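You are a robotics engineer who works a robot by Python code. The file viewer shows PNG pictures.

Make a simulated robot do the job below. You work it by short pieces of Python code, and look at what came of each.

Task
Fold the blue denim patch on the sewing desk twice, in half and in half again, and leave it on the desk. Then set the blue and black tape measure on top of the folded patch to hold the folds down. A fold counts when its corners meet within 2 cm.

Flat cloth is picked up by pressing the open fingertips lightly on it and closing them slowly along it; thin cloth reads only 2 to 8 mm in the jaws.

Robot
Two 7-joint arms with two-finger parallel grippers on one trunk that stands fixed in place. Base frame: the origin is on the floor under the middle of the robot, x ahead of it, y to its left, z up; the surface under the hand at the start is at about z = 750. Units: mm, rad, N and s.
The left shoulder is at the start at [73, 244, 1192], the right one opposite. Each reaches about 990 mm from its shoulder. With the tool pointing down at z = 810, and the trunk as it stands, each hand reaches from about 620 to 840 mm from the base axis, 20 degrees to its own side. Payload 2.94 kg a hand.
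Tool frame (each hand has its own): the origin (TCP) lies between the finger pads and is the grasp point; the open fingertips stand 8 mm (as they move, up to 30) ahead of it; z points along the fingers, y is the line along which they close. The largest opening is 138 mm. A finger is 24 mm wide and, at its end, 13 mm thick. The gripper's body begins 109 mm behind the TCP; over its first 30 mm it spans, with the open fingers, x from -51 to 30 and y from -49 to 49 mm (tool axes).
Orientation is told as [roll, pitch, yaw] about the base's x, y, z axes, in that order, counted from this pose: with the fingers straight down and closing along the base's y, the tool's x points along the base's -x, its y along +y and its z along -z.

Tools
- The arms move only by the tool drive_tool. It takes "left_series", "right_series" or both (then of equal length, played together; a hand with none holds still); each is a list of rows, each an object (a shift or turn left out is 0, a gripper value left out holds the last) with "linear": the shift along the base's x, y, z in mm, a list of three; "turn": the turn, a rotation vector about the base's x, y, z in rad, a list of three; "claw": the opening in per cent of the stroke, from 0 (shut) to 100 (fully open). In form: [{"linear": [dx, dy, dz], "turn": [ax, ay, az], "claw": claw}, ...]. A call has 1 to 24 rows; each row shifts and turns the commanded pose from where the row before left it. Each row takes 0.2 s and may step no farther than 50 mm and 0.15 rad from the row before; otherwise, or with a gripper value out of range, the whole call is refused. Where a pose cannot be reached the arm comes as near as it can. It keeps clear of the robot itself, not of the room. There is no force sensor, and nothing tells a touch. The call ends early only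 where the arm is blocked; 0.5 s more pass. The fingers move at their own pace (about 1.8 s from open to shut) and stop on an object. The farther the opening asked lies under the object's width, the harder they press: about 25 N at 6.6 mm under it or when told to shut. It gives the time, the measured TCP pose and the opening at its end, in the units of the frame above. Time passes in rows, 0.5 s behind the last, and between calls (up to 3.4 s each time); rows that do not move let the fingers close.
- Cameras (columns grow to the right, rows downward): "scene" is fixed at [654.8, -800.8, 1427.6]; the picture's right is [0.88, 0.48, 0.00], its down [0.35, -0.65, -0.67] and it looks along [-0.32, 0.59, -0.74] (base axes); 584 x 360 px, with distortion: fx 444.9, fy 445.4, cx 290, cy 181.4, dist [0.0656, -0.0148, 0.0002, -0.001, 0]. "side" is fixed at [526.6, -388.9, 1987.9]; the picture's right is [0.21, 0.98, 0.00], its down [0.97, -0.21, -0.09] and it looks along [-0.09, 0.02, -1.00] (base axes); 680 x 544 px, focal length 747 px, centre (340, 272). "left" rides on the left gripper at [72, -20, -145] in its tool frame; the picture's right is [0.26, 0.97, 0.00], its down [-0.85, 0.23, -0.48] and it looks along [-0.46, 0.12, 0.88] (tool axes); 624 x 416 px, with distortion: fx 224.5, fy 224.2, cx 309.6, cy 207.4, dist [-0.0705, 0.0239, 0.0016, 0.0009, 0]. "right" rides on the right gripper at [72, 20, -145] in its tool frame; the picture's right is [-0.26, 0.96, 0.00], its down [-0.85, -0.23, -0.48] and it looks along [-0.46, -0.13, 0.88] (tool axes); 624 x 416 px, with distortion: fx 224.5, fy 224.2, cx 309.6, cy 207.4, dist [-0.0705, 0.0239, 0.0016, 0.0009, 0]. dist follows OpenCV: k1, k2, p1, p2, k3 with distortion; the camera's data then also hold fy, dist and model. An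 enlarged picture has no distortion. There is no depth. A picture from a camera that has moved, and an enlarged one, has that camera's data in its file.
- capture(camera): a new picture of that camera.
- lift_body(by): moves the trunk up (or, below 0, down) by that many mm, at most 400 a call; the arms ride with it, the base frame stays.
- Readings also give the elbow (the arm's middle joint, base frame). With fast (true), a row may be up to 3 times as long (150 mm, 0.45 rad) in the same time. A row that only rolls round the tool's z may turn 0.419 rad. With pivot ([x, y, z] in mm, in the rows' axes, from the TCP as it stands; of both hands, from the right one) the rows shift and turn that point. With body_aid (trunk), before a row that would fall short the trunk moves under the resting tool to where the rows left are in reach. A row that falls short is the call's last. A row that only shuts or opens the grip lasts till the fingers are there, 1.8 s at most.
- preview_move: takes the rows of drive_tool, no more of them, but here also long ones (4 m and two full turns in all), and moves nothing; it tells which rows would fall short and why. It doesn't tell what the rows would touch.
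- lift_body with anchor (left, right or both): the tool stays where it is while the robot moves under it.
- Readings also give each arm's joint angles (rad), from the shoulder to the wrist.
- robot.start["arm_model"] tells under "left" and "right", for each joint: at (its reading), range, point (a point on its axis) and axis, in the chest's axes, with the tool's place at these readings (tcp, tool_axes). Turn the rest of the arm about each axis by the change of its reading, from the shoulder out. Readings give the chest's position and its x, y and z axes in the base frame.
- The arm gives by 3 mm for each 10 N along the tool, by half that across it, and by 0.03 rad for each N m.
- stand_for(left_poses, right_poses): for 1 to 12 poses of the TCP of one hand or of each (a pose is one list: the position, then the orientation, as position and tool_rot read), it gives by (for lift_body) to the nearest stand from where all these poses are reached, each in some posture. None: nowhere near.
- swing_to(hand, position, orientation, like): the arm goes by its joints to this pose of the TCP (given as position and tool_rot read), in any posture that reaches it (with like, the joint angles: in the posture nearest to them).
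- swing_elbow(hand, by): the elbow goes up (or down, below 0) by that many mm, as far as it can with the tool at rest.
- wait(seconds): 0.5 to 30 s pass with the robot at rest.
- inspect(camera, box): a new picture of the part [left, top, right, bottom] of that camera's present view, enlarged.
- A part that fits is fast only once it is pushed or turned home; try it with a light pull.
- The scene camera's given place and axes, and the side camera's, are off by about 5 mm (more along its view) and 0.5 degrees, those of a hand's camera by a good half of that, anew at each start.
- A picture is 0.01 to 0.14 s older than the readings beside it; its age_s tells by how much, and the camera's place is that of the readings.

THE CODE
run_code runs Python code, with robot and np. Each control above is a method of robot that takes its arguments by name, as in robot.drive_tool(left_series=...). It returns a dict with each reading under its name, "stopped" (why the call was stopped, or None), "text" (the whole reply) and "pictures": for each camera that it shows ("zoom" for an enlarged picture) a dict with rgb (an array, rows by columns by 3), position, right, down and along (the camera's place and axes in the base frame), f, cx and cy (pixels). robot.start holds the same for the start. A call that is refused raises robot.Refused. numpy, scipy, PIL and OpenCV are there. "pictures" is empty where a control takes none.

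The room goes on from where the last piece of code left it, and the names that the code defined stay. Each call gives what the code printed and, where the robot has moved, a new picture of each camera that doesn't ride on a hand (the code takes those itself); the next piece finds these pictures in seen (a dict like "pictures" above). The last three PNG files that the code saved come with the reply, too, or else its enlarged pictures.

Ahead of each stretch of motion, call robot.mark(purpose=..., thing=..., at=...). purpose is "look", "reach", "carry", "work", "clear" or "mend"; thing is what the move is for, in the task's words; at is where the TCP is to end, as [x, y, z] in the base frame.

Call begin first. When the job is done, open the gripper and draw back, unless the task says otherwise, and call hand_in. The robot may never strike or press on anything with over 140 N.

Request:
begin()

```text
The code runs in /workdir/runs/start0.
time_s: 0.0
left_position: [505.4, -74.8, 980.5]
left_tool_rot: [0.001, 0.001, 0.0]
left_finger_gap: 138.2
left_joint angles: [1.347, 0.326, -0.866, 1.854, 1.377, -2.009, 1.66]
left_elbow: [435.8, 245.9, 1096.7]
right_position: [397.2, -433.0, 997.8]
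right_tool_rot: [0.0, 0.001, 0.001]
right_finger_gap: 137.8
right_joint angles: [-0.026, 1.78, 0.269, 2.349, 1.827, -1.534, 0.806]
right_elbow: [88.3, -615.5, 1260.6]
trunk travel left (down, up): [-350.0, 384.0]
chest position: [30.1, -0.4, 1179.6]
chest axes: [[0.9963, -0.0004, -0.0854], [0.0004, 1.0, 0.0004], [0.0854, -0.0004, 0.9963]]
at 0 s; pictures: scene, side
```

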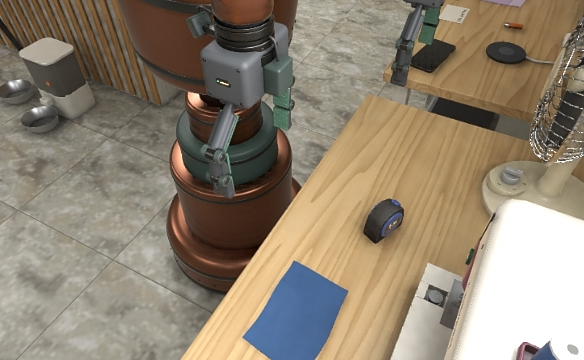

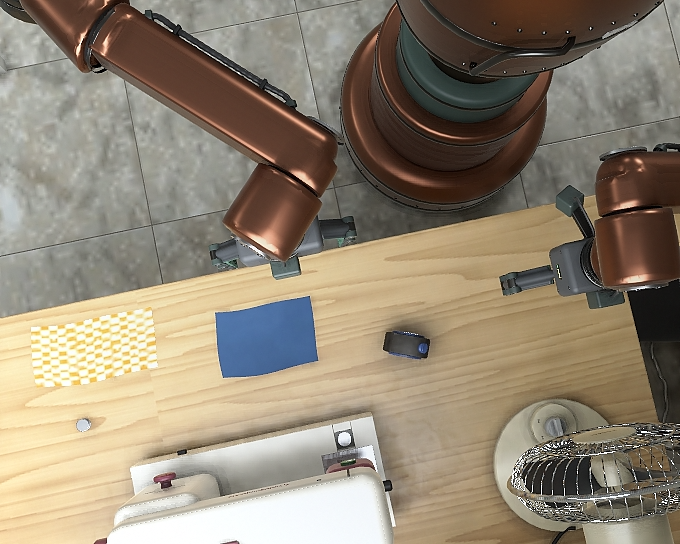

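```python
import numpy as np, cv2
from PIL import Image
print(robot.start.keys())
for k,v in robot.start['pictures'].items():
    print(k, {a:(b if a!='rgb' else b.shape) for a,b in v.items()})
print(robot.start['arm_model'])
z1=robot.inspect(camera='side', box=[190,270,350,398])
z2=robot.inspect(camera='scene', box=[220,240,380,360])
z3=robot.inspect(camera='side', box=[360,305,460,385])
print(z1['text'])
for i,z in enumerate([z1,z2,z3]):
    p=z['pictures']['zoom']; print({a:(b if a!='rgb' else b.shape) for a,b in p.items()})
    Image.fromarray(p['rgb']).save(f'z{i}.png')
```

```text
dict_keys(['stopped', 'text', 'time_s', 'left_position', 'left_tool_rot', 'left_finger_gap', 'left_joint angles', 'left_elbow', 'right_position', 'right_tool_rot', 'right_finger_gap', 'right_joint angles', 'right_elbow', 'trunk travel left (down, up)', 'chest position', 'chest axes', 'pictures', 'arm_model'])
scene {'position': array([ 654.8, -800.8, 1427.6]), 'right': array([0.8791, 0.4767, 0.    ]), 'down': array([ 0.352 , -0.6493, -0.6742]), 'along': array([-0.3214,  0.5927, -0.7386]), 'f': 444.9, 'cx': 290.0, 'cy': 181.4, 'fy': 445.4, 'dist': array([ 0.0656, -0.0148,  0.0002, -0.001 ,  0.    ]), 'model': 'radial', 'age_s': 0.103, 'rgb': (360, 584, 3)}
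right {'position': array([ 323.4, -412.6, 1143.2]), 'right': array([ 0.263 ,  0.9648, -0.0018]), 'down': array([ 0.8488, -0.2305,  0.4758]), 'along': array([ 0.4587, -0.1266, -0.8796]), 'f': 224.5, 'cx': 309.6, 'cy': 207.4, 'fy': 224.2, 'dist': array([-0.0705,  0.0239,  0.0016,  0.0009,  0.    ]), 'model': 'radial', 'age_s': 0.037, 'rgb': (416, 624, 3)}
left {'position': array([ 432.5,  -94.9, 1124.7]), 'right': array([-2.602e-01,  9.656e-01,  3.000e-04]), 'down': array([0.8487, 0.2286, 0.477 ]), 'along': array([ 0.4605,  0.1244, -0.8789]), 'f': 224.5, 'cx': 309.6, 'cy': 207.4, 'fy': 224.2, 'dist': array([-0.0705,  0.0239,  0.0016,  0.0009,  0.    ]), 'model': 'radial', 'age_s': 0.036, 'rgb': (416, 624, 3)}
side {'position': array([ 526.6, -388.9, 1987.9]), 'right': array([0.2073, 0.9783, 0.    ]), 'down': array([ 0.9744, -0.2065, -0.0884]), 'along': array([-0.0865,  0.0183, -0.9961]), 'f': 747.3, 'cx': 340.0, 'cy': 272.0, 'age_s': 0.053, 'rgb': (544, 680, 3)}
{'left': {'at': [1.34705, 0.32585, -0.86638, 1.85406, 1.37654, -2.00922, 1.65911], 'range': [[-1.15192, 2.96706], [-0.40143, 2.56563], [-2.56563, 2.56563], [0.03491, 2.51327], [-2.86234, 2.86234], [-2.00713, 2.00713], [-3.00197, 3.00197]], 'point': [[19.6, 175.4, 0.0], [40.9, 244.3, 16.2], [150.4, 254.5, -6.7], [411.1, 249.2, -48.3], [429.3, 144.1, -5.1], [467.0, -73.6, 98.3], [471.7, -73.6, 43.5]], 'axis': [[0.0001, -0.9555, -0.2951], [0.2215, -0.2878, 0.9317], [-0.9748, -0.0901, 0.2039], [-0.1524, -0.3981, -0.9046], [0.1162, 0.9017, -0.4164], [-0.9924, 0.0886, -0.0851], [-0.0855, 0.0003, 0.9963]], 'slides': [False, False, False, False, False, False, False], 'tcp': [489.0, -73.7, -157.7], 'tool_axes': [[-0.9963, 0.0003, -0.0855], [0.0003, 1.0, -0.0003], [0.0855, -0.0003, -0.9963]]}, 'right': {'at': [-0.02531, 1.78006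, 0.26878, 2.34852, 1.82788, -1.53484, 0.80547], 'range': [[-1.15192, 2.96706], [-0.40143, 2.56563], [-2.56563, 2.56563], [0.03491, 2.51327], [-2.86234, 2.86234], [-2.00713, 2.00713], [-3.00197, 3.00197]], 'point': [[19.6, -174.5, 0.1], [19.1, -248.4, 0.2], [18.8, -358.3, 23.6], [48.9, -613.1, 85.6], [147.1, -554.4, 98.1], [357.0, -430.5, 107.5], [361.7, -430.6, 52.7]], 'axis': [[-0.0001, -0.9552, 0.2959], [-0.9997, 0.0075, 0.0239], [-0.0024, -0.9781, 0.2081], [-0.2415, 0.2025, 0.949], [0.6931, 0.7205, 0.0226], [0.7182, -0.693, 0.0627], [0.0857, -0.0013, -0.9963]], 'slides': [False, False, False, False, False, False, False], 'tcp': [379.0, -430.8, -148.6], 'tool_axes': [[-0.9963, 0.0003, -0.0857], [0.0004, 1.0, -0.0013], [0.0857, -0.0013, -0.9963]]}}
4.25 times; it has an f, cx and cy of its own
{'position': array([ 526.6, -388.9, 1987.9]), 'right': array([0.2073, 0.9783, 0.    ]), 'down': array([ 0.9744, -0.2065, -0.0884]), 'along': array([-0.0865,  0.0183, -0.9961]), 'f': 3176.1, 'cx': 637.5, 'cy': 8.5, 'age_s': 0.053, 'rgb': (544, 680, 3)}
{'position': array([ 654.8, -800.8, 1427.6]), 'right': array([0.8791, 0.4767, 0.    ]), 'down': array([ 0.352 , -0.6493, -0.6742]), 'along': array([-0.3214,  0.5927, -0.7386]), 'f': 1351.8, 'cx': 261.5, 'cy': -177.4, 'age_s': 0.103, 'rgb': (359, 584, 3)}
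{'position': array([ 526.6, -388.9, 1987.9]), 'right': array([0.2073, 0.9783, 0.    ]), 'down': array([ 0.9744, -0.2065, -0.0884]), 'along': array([-0.0865,  0.0183, -0.9961]), 'f': 5081.7, 'cx': -136.0, 'cy': -224.4, 'age_s': 0.053, 'rgb': (544, 680, 3)}
at 0 s; pictures: z0.png, z1.png, z2.png
```

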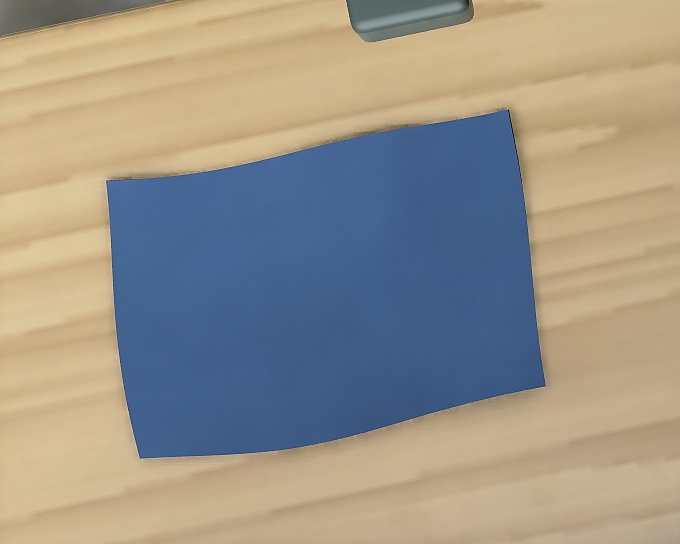

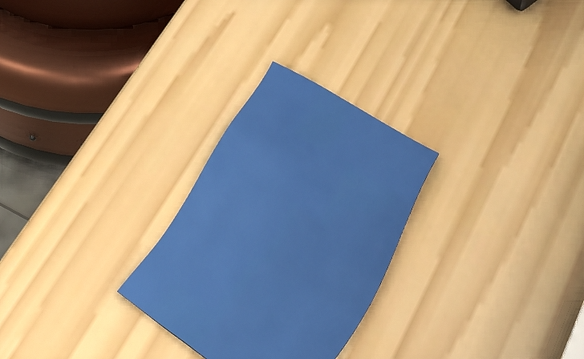

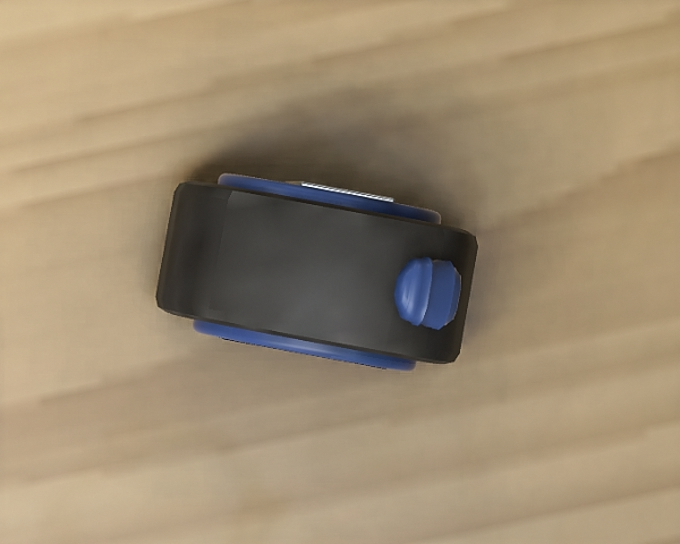

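```python
def unproj(p,u,v):
    fy=p.get('fy',p['f'])
    K=np.array([[p['f'],0,p['cx']],[0,fy,p['cy']],[0,0,1.]])
    d=p.get('dist',None)
    if d is None:
        x,y=(u-p['cx'])/p['f'],(v-p['cy'])/fy
    else:
        x,y=cv2.undistortPoints(np.array([[[u,v]]],float),K,np.array(d,float))[0,0]
    r=np.array(p['right'])*x+np.array(p['down'])*y+np.array(p['along'])
    return np.array(p['position'],float), r/np.linalg.norm(r)
def onz(p,u,v,z=750):
    o,r=unproj(p,u,v); return o+r*(z-o[2])/r[2]
def proj(p,X):
    X=np.array(X,float)-p['position']
    c=np.array([X@p['right'],X@p['down'],X@p['along']])
    K=np.array([[p['f'],0,p['cx']],[0,p.get('fy',p['f']),p['cy']],[0,0,1.]])
    d=p.get('dist',np.zeros(5))
    return cv2.projectPoints(c[None],np.zeros(3),np.zeros(3),K,np.array(d,float))[0][0,0]
def tri(rays):
    A=np.zeros((3,3));b=np.zeros(3)
    for o,r in rays:
        M=np.eye(3)-np.outer(r,r);A+=M;b+=M@o
    X=np.linalg.solve(A,b)
    return X,[np.linalg.norm(np.cross(X-o,r)) for o,r in rays]
np.set_printoptions(precision=1,suppress=True)
a=z1['pictures']['zoom'];b=z2['pictures']['zoom']
for uv in [(107,181),(509,109),(545,386),(140,458)]: print(onz(a,*uv))
for uv in [(118,291),(273,61),(438,153)]: print(onz(b,*uv))
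for u1,u2 in [((107,181),(118,291)),((509,109),(273,61)),((545,386),(438,153))]:
    print(tri([unproj(a,*u1),unproj(b,*u2)]))
r=robot.capture(camera='right')['pictures']['right']
l=robot.capture(camera='left')['pictures']['left']
Image.fromarray(r['rgb']).resize((1248,832),Image.LANCZOS).save('r.png')
Image.fromarray(l['rgb']).resize((1248,832),Image.LANCZOS).save('l.png')
z4=robot.inspect(camera='scene', box=[340,185,430,250])['pictures']['zoom']
Image.fromarray(z4['rgb']).save('z4.png')
```

```text
[ 442.2 -582.2  750. ]
[ 447.2 -423.4  750. ]
[ 555.2 -431.6  750. ]
[ 549.8 -590.4  750. ]
[ 450.8 -579.8  750. ]
[ 455.8 -419.7  750. ]
[ 564.4 -428.6  750. ]
(array([ 446. , -580.7,  747.5]), [np.float64(4.3304084187431275), np.float64(4.330408418743119)])
(array([ 451.6, -421.7,  750.8]), [np.float64(4.6438369181197405), np.float64(4.643836918119727)])
(array([ 559.8, -430.3,  750.9]), [np.float64(4.800820189138097), np.float64(4.800820189138388)])
at 0 s; pictures: r.png, l.png, z4.png
```

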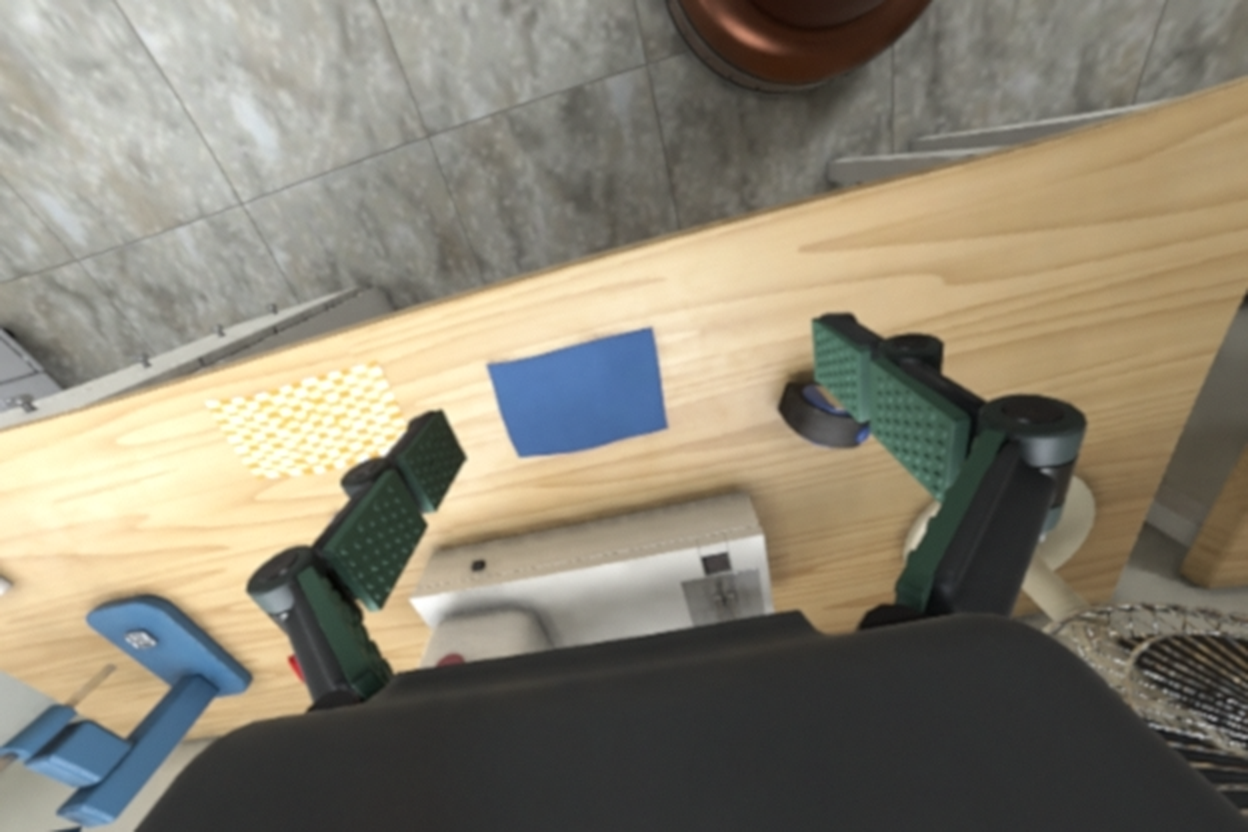

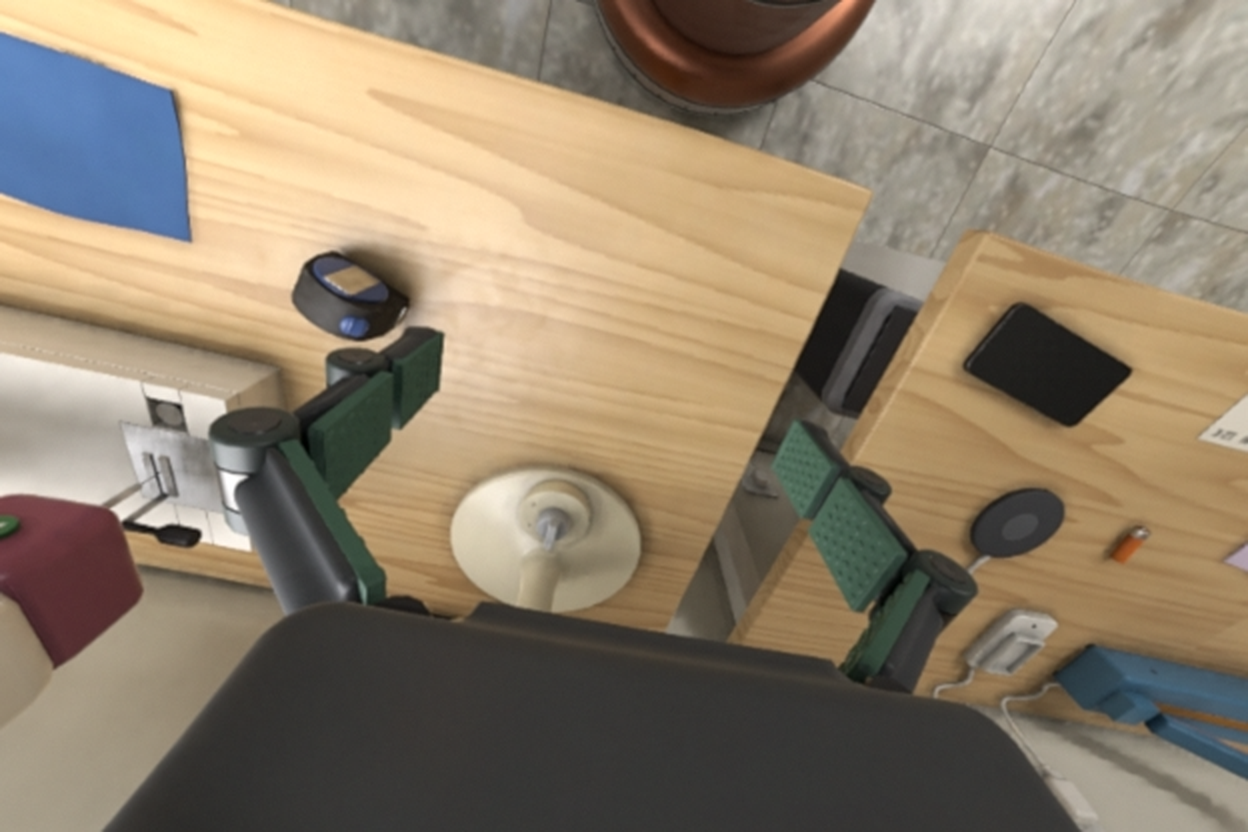

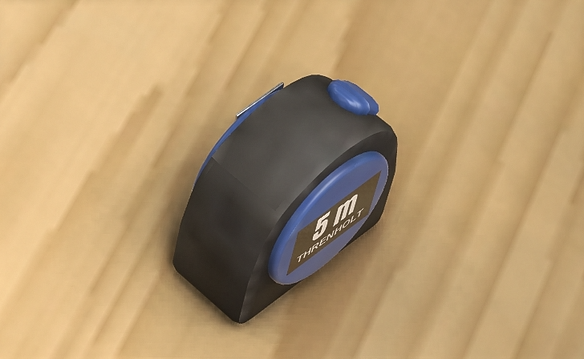

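```python
zr=robot.inspect(camera='right', box=[228,150,348,240])['pictures']['zoom']
zl=robot.inspect(camera='left', box=[0,10,220,180])['pictures']['zoom']
Image.fromarray(zr['rgb']).save('zr.png');Image.fromarray(zl['rgb']).save('zl.png')
print({a:(b if a!='rgb' else b.shape) for a,b in zr.items()})
print({a:(b if a!='rgb' else b.shape) for a,b in zl.items()})
z5=robot.inspect(camera='side', box=[0,200,420,544])['pictures']['zoom']
Image.fromarray(z5['rgb']).save('z5.png')
```

```text
{'position': array([ 323.4, -412.6, 1143.2]), 'right': array([ 0.3,  1. , -0. ]), 'down': array([ 0.8, -0.2,  0.5]), 'along': array([ 0.5, -0.1, -0.9]), 'f': 1017.0, 'cx': 412.2, 'cy': 264.7, 'age_s': 0.037, 'rgb': (414, 624, 3)}
{'position': array([ 432.5,  -94.9, 1124.7]), 'right': array([-0.3,  1. ,  0. ]), 'down': array([0.8, 0.2, 0.5]), 'along': array([ 0.5,  0.1, -0.9]), 'f': 510.7, 'cx': 761.9, 'cy': 477.1, 'age_s': 0.036, 'rgb': (414, 624, 3)}
at 0 s; pictures: zr.png, zl.png, z5.png
```

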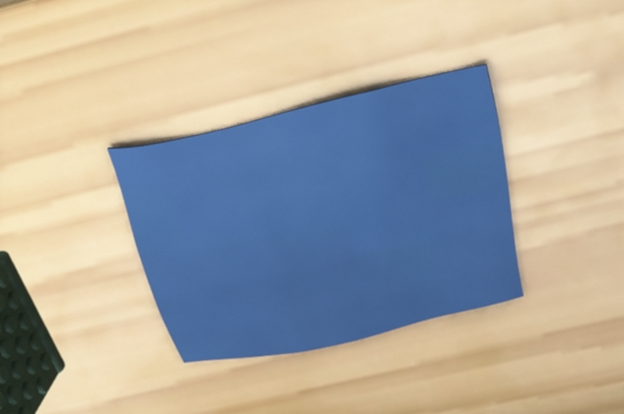

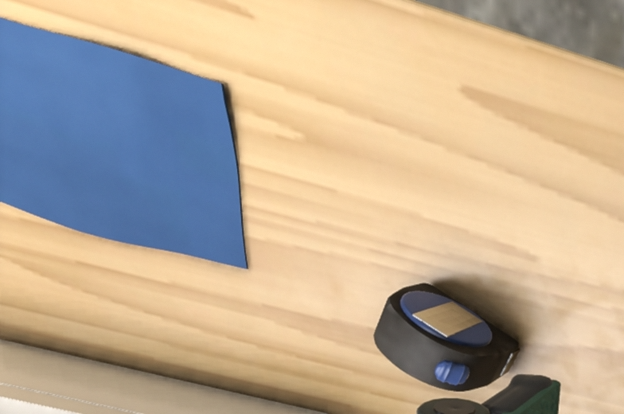

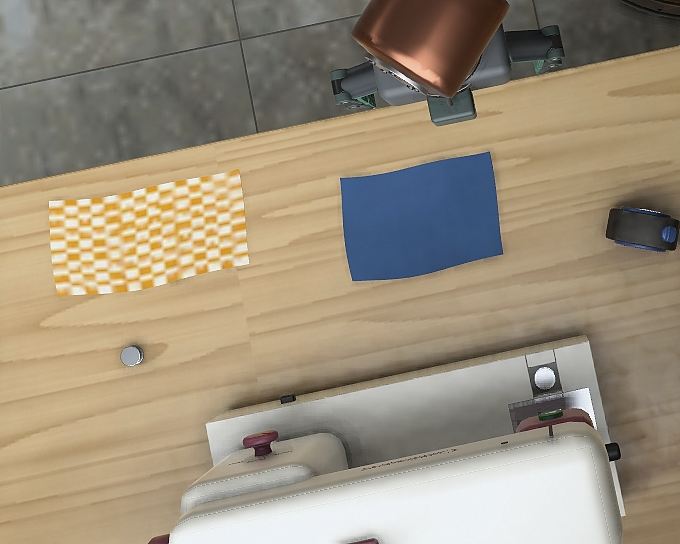

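```python
np.set_printoptions(precision=1,suppress=True)
R={'A':(108,149),'B':(486,64),'C':(523,296),'D':(184,362)}
S={'A':(107,181),'B':(509,109),'C':(545,386),'D':(140,458)}
Sc={'A':(118,291),'B':(273,61),'C':(438,153)}
L={'B':(223,83),'C':(247,268)}
for k in 'ABCD':
    rays=[unproj(zr,*R[k]),unproj(a,*S[k])]
    if k in Sc: rays.append(unproj(b,*Sc[k]))
    if k in L: rays.append(unproj(zl,*L[k]))
    X,e=tri(rays); print(k,X,np.array(e),'right cam on 752',onz(zr,*R[k],752))
    if k in L: print('  hands only',tri([unproj(zr,*R[k]),unproj(zl,*L[k])]), onz(zl,*L[k],752))
# tape measure
c=z3['pictures']['zoom']
print('button',tri([unproj(c,428,292),unproj(z4,352,96),unproj(zl,451,372)]))
for uv in [(178,183),(157,305),(455,362),(477,236)]:
    print(onz(c,*uv,780))
print('base corners',onz(z4,242,323),onz(z4,174,265),onz(z4,382,215))
# sewing machine
sd=robot.start['pictures']['side'];sc=robot.start['pictures']['scene']
print('base corner top',tri([unproj(z5,590,345),unproj(r,765/2,535/2)]), tri([unproj(z5,206,423),unproj(r,411/2,600/2)]))
print('base corner bottom',onz(r,748/2,492/2),onz(r,435/2,552/2))
print('desk edge',onz(sd,0,317),onz(sd,550,204), onz(r,0,432/2), onz(r,624,76/2))
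print('machine top', tri([unproj(sd,375,470),unproj(sc,512,200)]))
```

```text
A [ 445.2 -580.   743.7] [0.9 4.6 4.3] right cam on 752 [ 442.2 -575.7  752. ]
B [ 452.2 -419.4  746.7] [3.3 6.5 3.1 4.6] right cam on 752 [ 448.1 -417.1  752. ]
  hands only (array([ 453.5, -418.1,  746.1]), [np.float64(3.535693345733724), np.float64(3.5356933457335806)]) [ 456.4 -414.9  752. ]
C [ 560.9 -427.7  745.9] [2.4 6.9 3.2 3.9] right cam on 752 [ 555.6 -425.5  752. ]
  hands only (array([ 562.6, -426.4,  744.9]), [np.float64(2.5197269435182825), np.float64(2.519726943518328)]) [ 562.7 -421.9  752. ]
D [ 551.  -588.5  747. ] [2.6 2.6] right cam on 752 [ 549.1 -583.9  752. ]
button (array([ 573.8, -261.4,  810. ]), [np.float64(6.497530075105114), np.float64(3.989579300500387), np.float64(2.729334148157375)])
[ 531.9 -314.   780. ]
[ 559. -325.  780.]
[ 586.7 -259.   780. ]
[ 558.8 -247.4  780. ]
base corners [ 570.6 -317.1  750. ] [ 542.  -305.9  750. ] [ 596.7 -252.4  750. ]
base corner top (array([ 656.5, -361.2,  820.6]), [np.float64(3.3379408653020457), np.float64(3.3379408653020564)]) (array([ 654.6, -742.9,  817.9]), [np.float64(2.6479825397898957), np.float64(2.647982539789947)])
base corner bottom [ 659.3 -357.4  750. ] [ 653. -736.  750.]
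desk edge [ 375.6 -931.9  750. ] [380.1   2.  750. ] [  373.4 -1112.8   750. ] [378.7  36.3 750. ]
machine top (array([ 709.8, -379.8, 1022.6]), [np.float64(11.31884684190842), np.float64(11.31884684190847)])
at 0 s; pictures: none, as the robot has not moved
```

```python
g1=robot.inspect(camera='scene', box=[170,90,290,210])['pictures']['zoom']
Image.fromarray(g1['rgb']).resize((1168,718),Image.LANCZOS).save('g1.png')
g2=robot.inspect(camera='side', box=[490,220,620,324])['pictures']['zoom']
Image.fromarray(g2['rgb']).save('g2.png')
g3=robot.inspect(camera='right', box=[240,160,310,206])['pictures']['zoom']
Image.fromarray(g3['rgb']).resize((1248,828),Image.LANCZOS).save('g3.png')
```

```text
at 0 s; pictures: g1.png, g2.png, g3.png
```

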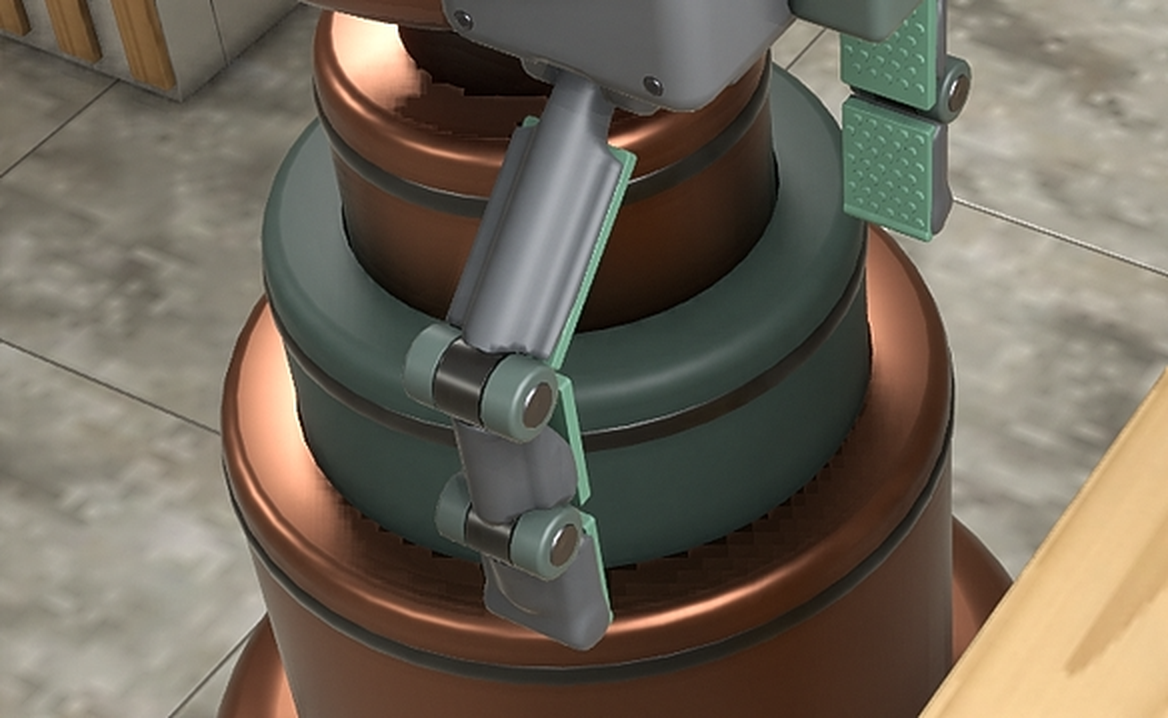

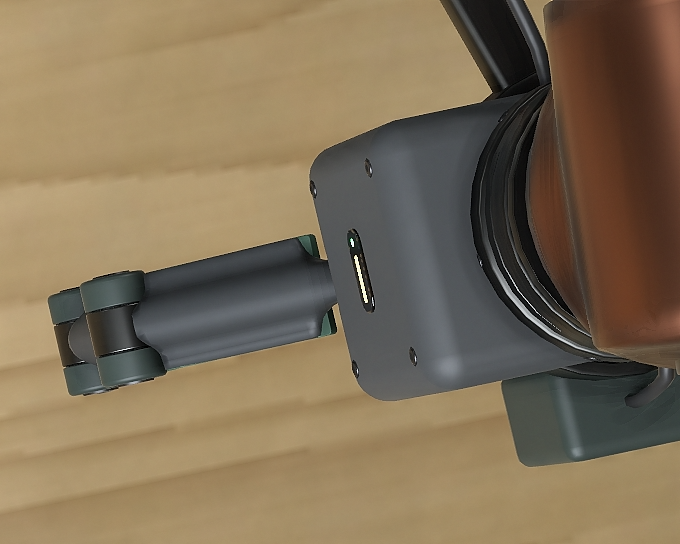

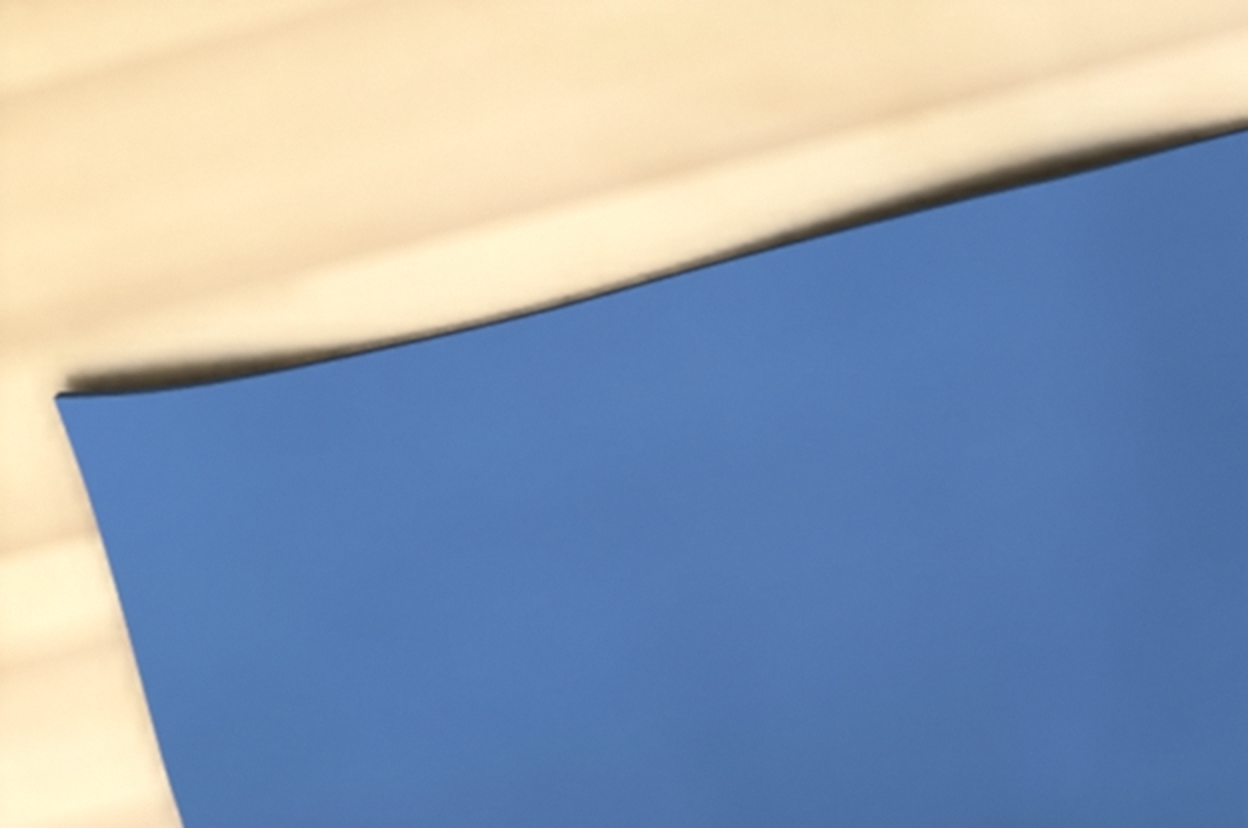

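```python
from scipy.spatial.transform import Rotation as Rot
R0=np.diag([-1.,1.,-1.])
def rpy(r,p,y): return Rot.from_euler('xyz',[r,p,y])
def toolR(rot): return rot.as_matrix()@R0
cmd={'right':(np.array(robot.start['right_position'],float),rpy(*robot.start['right_tool_rot'])),
     'left':(np.array(robot.start['left_position'],float),rpy(*robot.start['left_tool_rot']))}
def mkrows(poses,hand='right',start=None):
    p,r=start or cmd[hand]; rows=[]
    for q in poses:
        P,Rr=np.array(q[0],float),q[1]
        row={'linear':[float(x) for x in P-p],'turn':[float(x) for x in (Rr*r.inv()).as_rotvec()]}
        if len(q)>2 and q[2] is not None: row['claw']=float(q[2])
        rows.append(row); p,r=P,Rr
    return rows
def go(poses,hand='right',**k):
    rows=mkrows(poses,hand)
    res=robot.drive_tool(**{hand+'_series':rows},**k)
    cmd[hand]=(np.array(poses[-1][0],float),poses[-1][1])
    print('t',res['time_s'],'stopped',res['stopped'],'cmd',cmd[hand][0],'meas',res[hand+'_position'],res[hand+'_tool_rot'],'gap',res[hand+'_finger_gap'],'joints',res[hand+'_joint angles'],'chest',res['chest position'])
    return res
yaw=-0.05
Y=rpy(0,0,yaw)
def lean1(phi): return Y*rpy(-phi,0,0)   # body toward +y
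print(toolR(lean1(0.5))[:,2])
def tcp_from_tip(tip,rot,ext=29): return np.array(tip,float)-toolR(rot)[:,2]*ext
def lean2(phi,s=1): return rpy(0,-phi,0)*rpy(0,0,s*np.pi/2)
print(toolR(lean2(0.5))[:,2])
for s in (1,-1):
    poses=[([499,-562,830],Y),([499,-562,776],Y),(tcp_from_tip([501,-505,790],lean1(.4)),lean1(.4)),(tcp_from_tip([503,-460,765],lean1(.8)),lean1(.8)),
       ([520,-440,850],Y),([535,-460,830],lean2(0,s)),([535,-460,778],lean2(0,s)),(tcp_from_tip([505,-460,785],lean2(.5,s)),lean2(.5,s)),(tcp_from_tip([480,-460,770],lean2(1.,s)),lean2(1.,s))]
    print(robot.preview_move(right_series=mkrows(poses))['text'])
```

```text
[-0.  -0.5 -0.9]
[ 0.5  0.  -0.9]
every row is in reach
every row is in reach
at 0 s; pictures: scene, side
```

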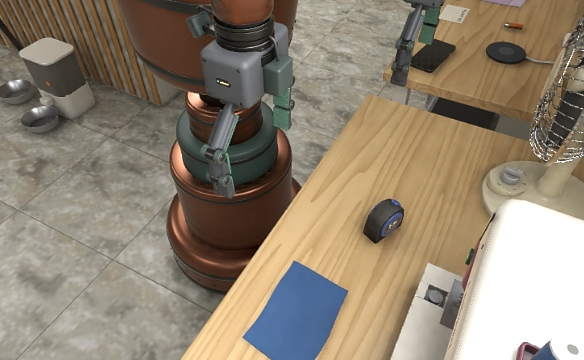

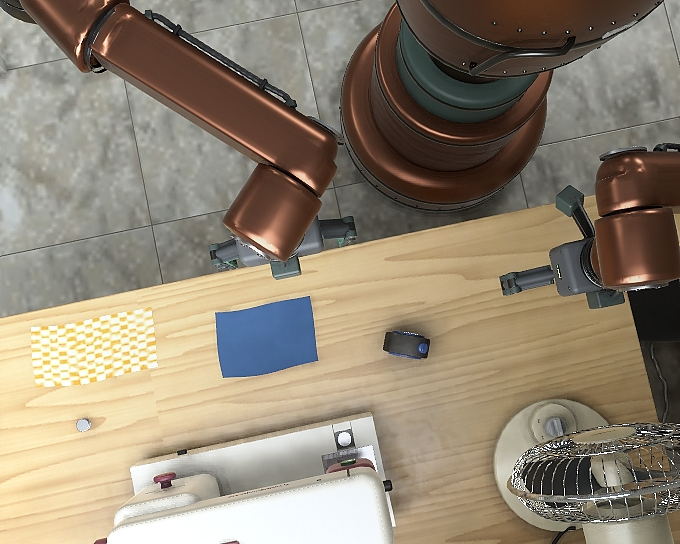

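```python
from scipy.spatial.transform import Slerp
def ease(t): return 0.5-0.5*np.cos(np.pi*t)
def bez(pts,t):
    pts=[np.array(p,float) for p in pts]
    while len(pts)>1: pts=[a*(1-t)+b*t for a,b in zip(pts[:-1],pts[1:])]
    return pts[0]
def slerp(r0,r1,t): return Rot.from_rotvec((r1*r0.inv()).as_rotvec()*t)*r0
def path(ctrl,r1,n,claw=None,hand='right',start=None):
    p0,r0=start or cmd[hand]
    return [(bez([p0]+list(ctrl),ease((i+1)/n)),slerp(r0,r1,ease((i+1)/n)),claw) for i in range(n)]
robot.mark(purpose='reach',thing='blue denim patch',at=[499,-561,778])
res=go(path([[490,-550,920],[499,-561,812]],Y,10,claw=24))
r1=robot.capture(camera='right')['pictures']['right']
Image.fromarray(r1['rgb']).resize((1248,832),Image.LANCZOS).save('r.png')
zr1=robot.inspect(camera='right', box=[210,110,480,290])['pictures']['zoom']
Image.fromarray(zr1['rgb']).resize((1248,828),Image.LANCZOS).save('zr.png')
```

```text
t 3.1 stopped None cmd [ 499. -561.  812.] meas [498.5, -559.8, 812.5] [0.0, 0.003, -0.052] gap 33.3 joints [0.356, 1.375, -0.403, 1.805, 1.363, -1.48, 0.463] chest [30.9, -0.2, 1181.0]
at 3 s; pictures: scene, side, r.png, zr.png
```

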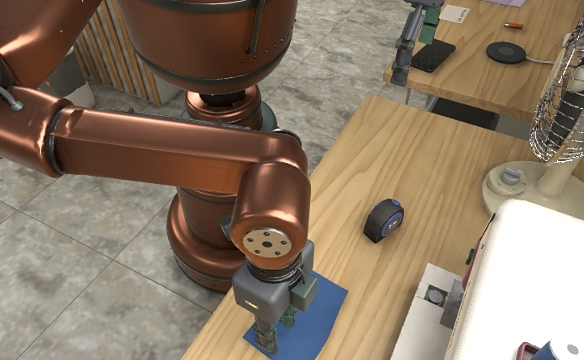

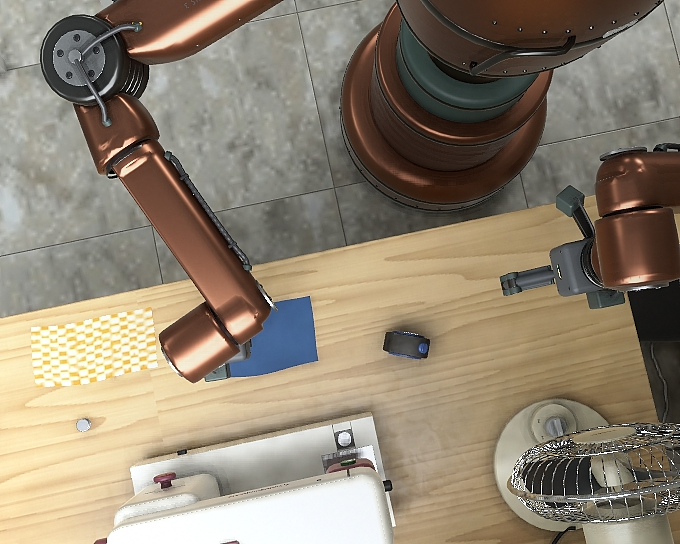

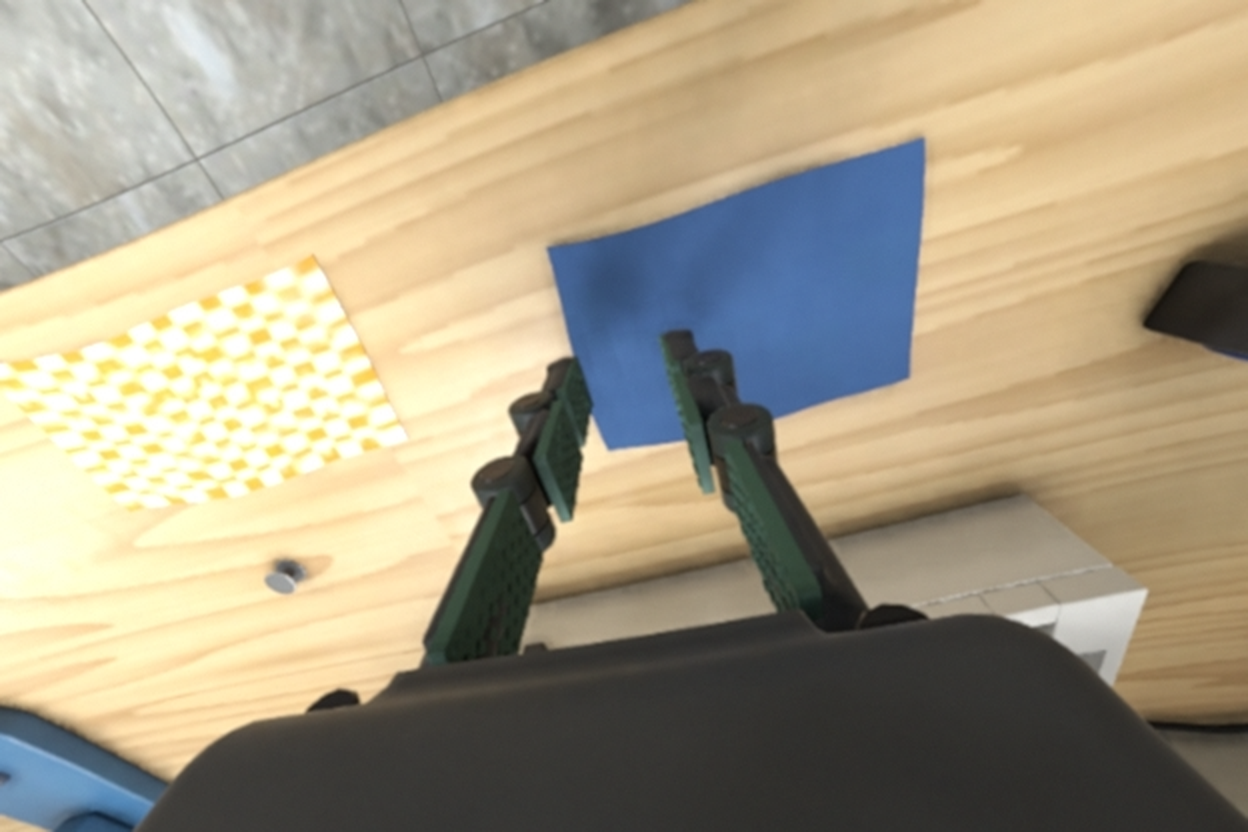

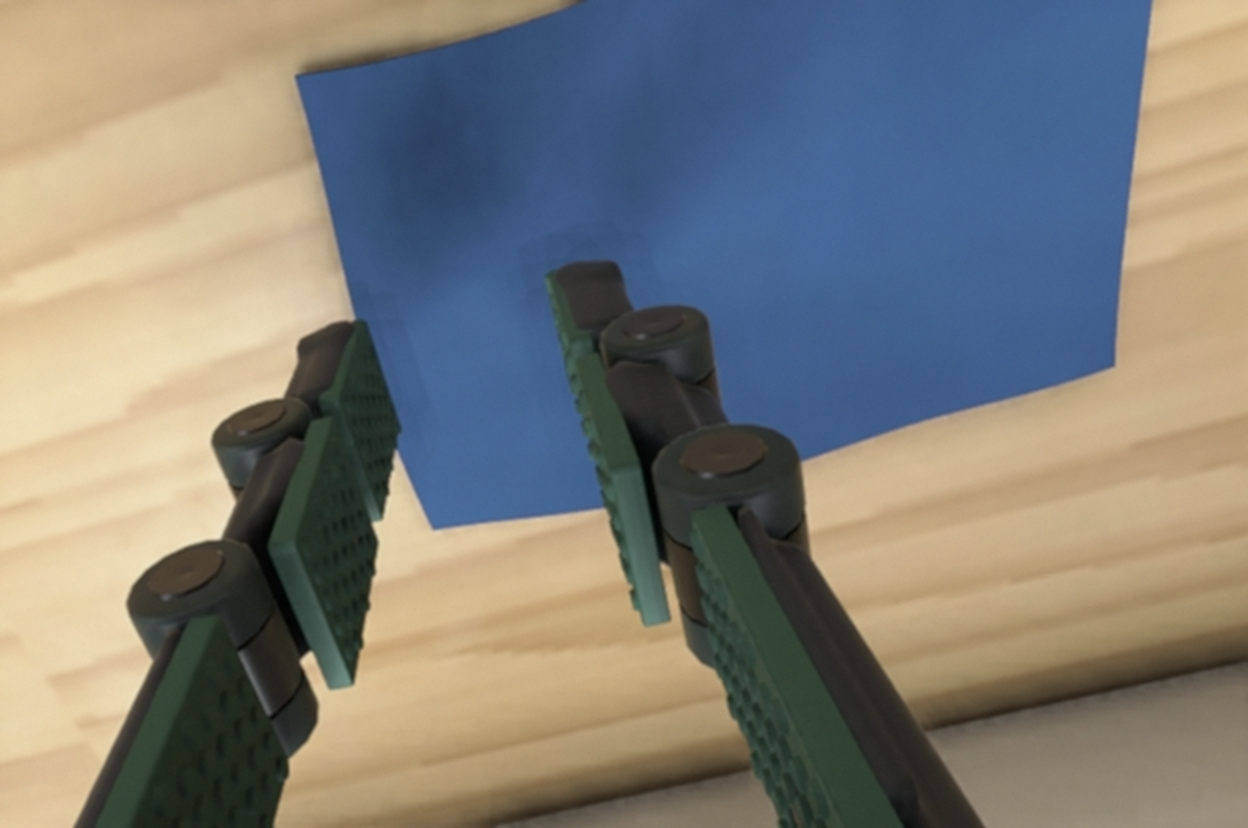

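```python
def hp(u,v): return (u+.5)/2-.5,(v+.5)/2-.5
R1={'A':(548,247),'B':(924,138),'C':(909,378),'D':(609,450)}
for k in 'ABCD':
    X,e=tri([unproj(zr,*R[k]),unproj(r1,*hp(*R1[k]))]); print(k,X,np.array(e),onz(r1,*hp(*R1[k]),750))
def pose(res,hand='right'): return np.array(res[hand+'_position'],float), toolR(rpy(*res[hand+'_tool_rot']))
def intool(p,u,v,P,M,x=12):
    o,r=unproj(p,u,v); o=M.T@(o-P); r=M.T@r
    return o+r*(x-o[0])/r[0]
P,M=pose(res)
print('cam in tool',M.T@(r1['position']-P))
for uv,x in [((364,321),12),((400,430),-12),((545,277),12),((300,342),12),((616,262),12)]:
    print(intool(zr1,*hp(*uv),P,M,x))
P0,M0=pose(robot.start)
for uv,x in [((812,320),12),((442,411),12),((466,458),-12),((814,378),-12)]:
    print('open',intool(r,*hp(*uv),P0,M0,x))
g1=robot.inspect(camera='scene', box=[225,295,330,360])['pictures']['zoom']
Image.fromarray(g1['rgb']).resize((1168,718),Image.LANCZOS).save('g1.png')
print(g1['rgb'].shape)
```

```text
A [ 443.2 -575.8  750.3] [0.7 0.7] [ 443.7 -575.4  750. ]
B [ 448.8 -416.6  753.5] [1.3 1.3] [ 450.4 -413.9  750. ]
C [ 556.3 -425.6  752.9] [1.1 1.1] [ 559.4 -423.8  750. ]
D [ 548.1 -582.7  755.6] [1. 1.] [ 552.5 -584.2  750. ]
cam in tool [  71.9   19.7 -144.9]
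[ 12.  -15.3  30.1]
[-12.  -15.5  30.5]
[12.  19.4 28.4]
[ 12.  -27.7  27.7]
[12.  32.3 26.6]
open [12.  74.7 10.4]
open [ 12.  -71.2  13.1]
open [-12.  -71.8  13.9]
open [-12.   74.3  11.7]
(359, 584, 3)
at 3 s; pictures: g1.png
```

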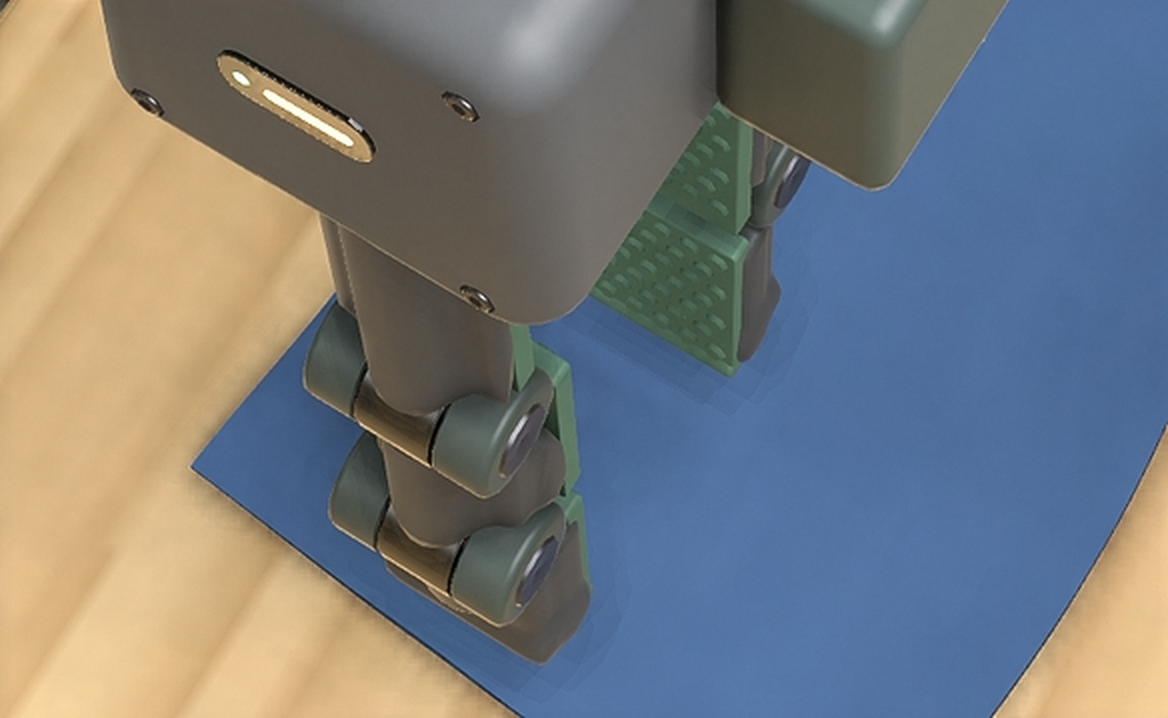

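```python
res=go(path([[498,-561,778]],Y,6))
def look(box=[210,110,480,290],sbox=[225,280,355,360],name=''):
    global rr,zz,gg
    rr=robot.capture(camera='right')['pictures']['right']
    Image.fromarray(rr['rgb']).resize((1248,832),Image.LANCZOS).save('r.png')
    zz=robot.inspect(camera='right', box=box)['pictures']['zoom']
    Image.fromarray(zz['rgb']).resize((1248,828),Image.LANCZOS).save('zr.png')
    gg=robot.inspect(camera='scene', box=sbox)['pictures']['zoom']
    Image.fromarray(gg['rgb']).resize((1168,718),Image.LANCZOS).save('g1.png')
look()
```

```text
t 4.6 stopped None cmd [ 498. -561.  778.] meas [497.3, -558.5, 781.9] [-0.002, 0.003, -0.052] gap 33.3 joints [0.344, 1.333, -0.435, 1.777, 1.312, -1.443, 0.456] chest [30.6, 0.2, 1181.0]
at 5 s; pictures: scene, side, r.png, zr.png, g1.png
```

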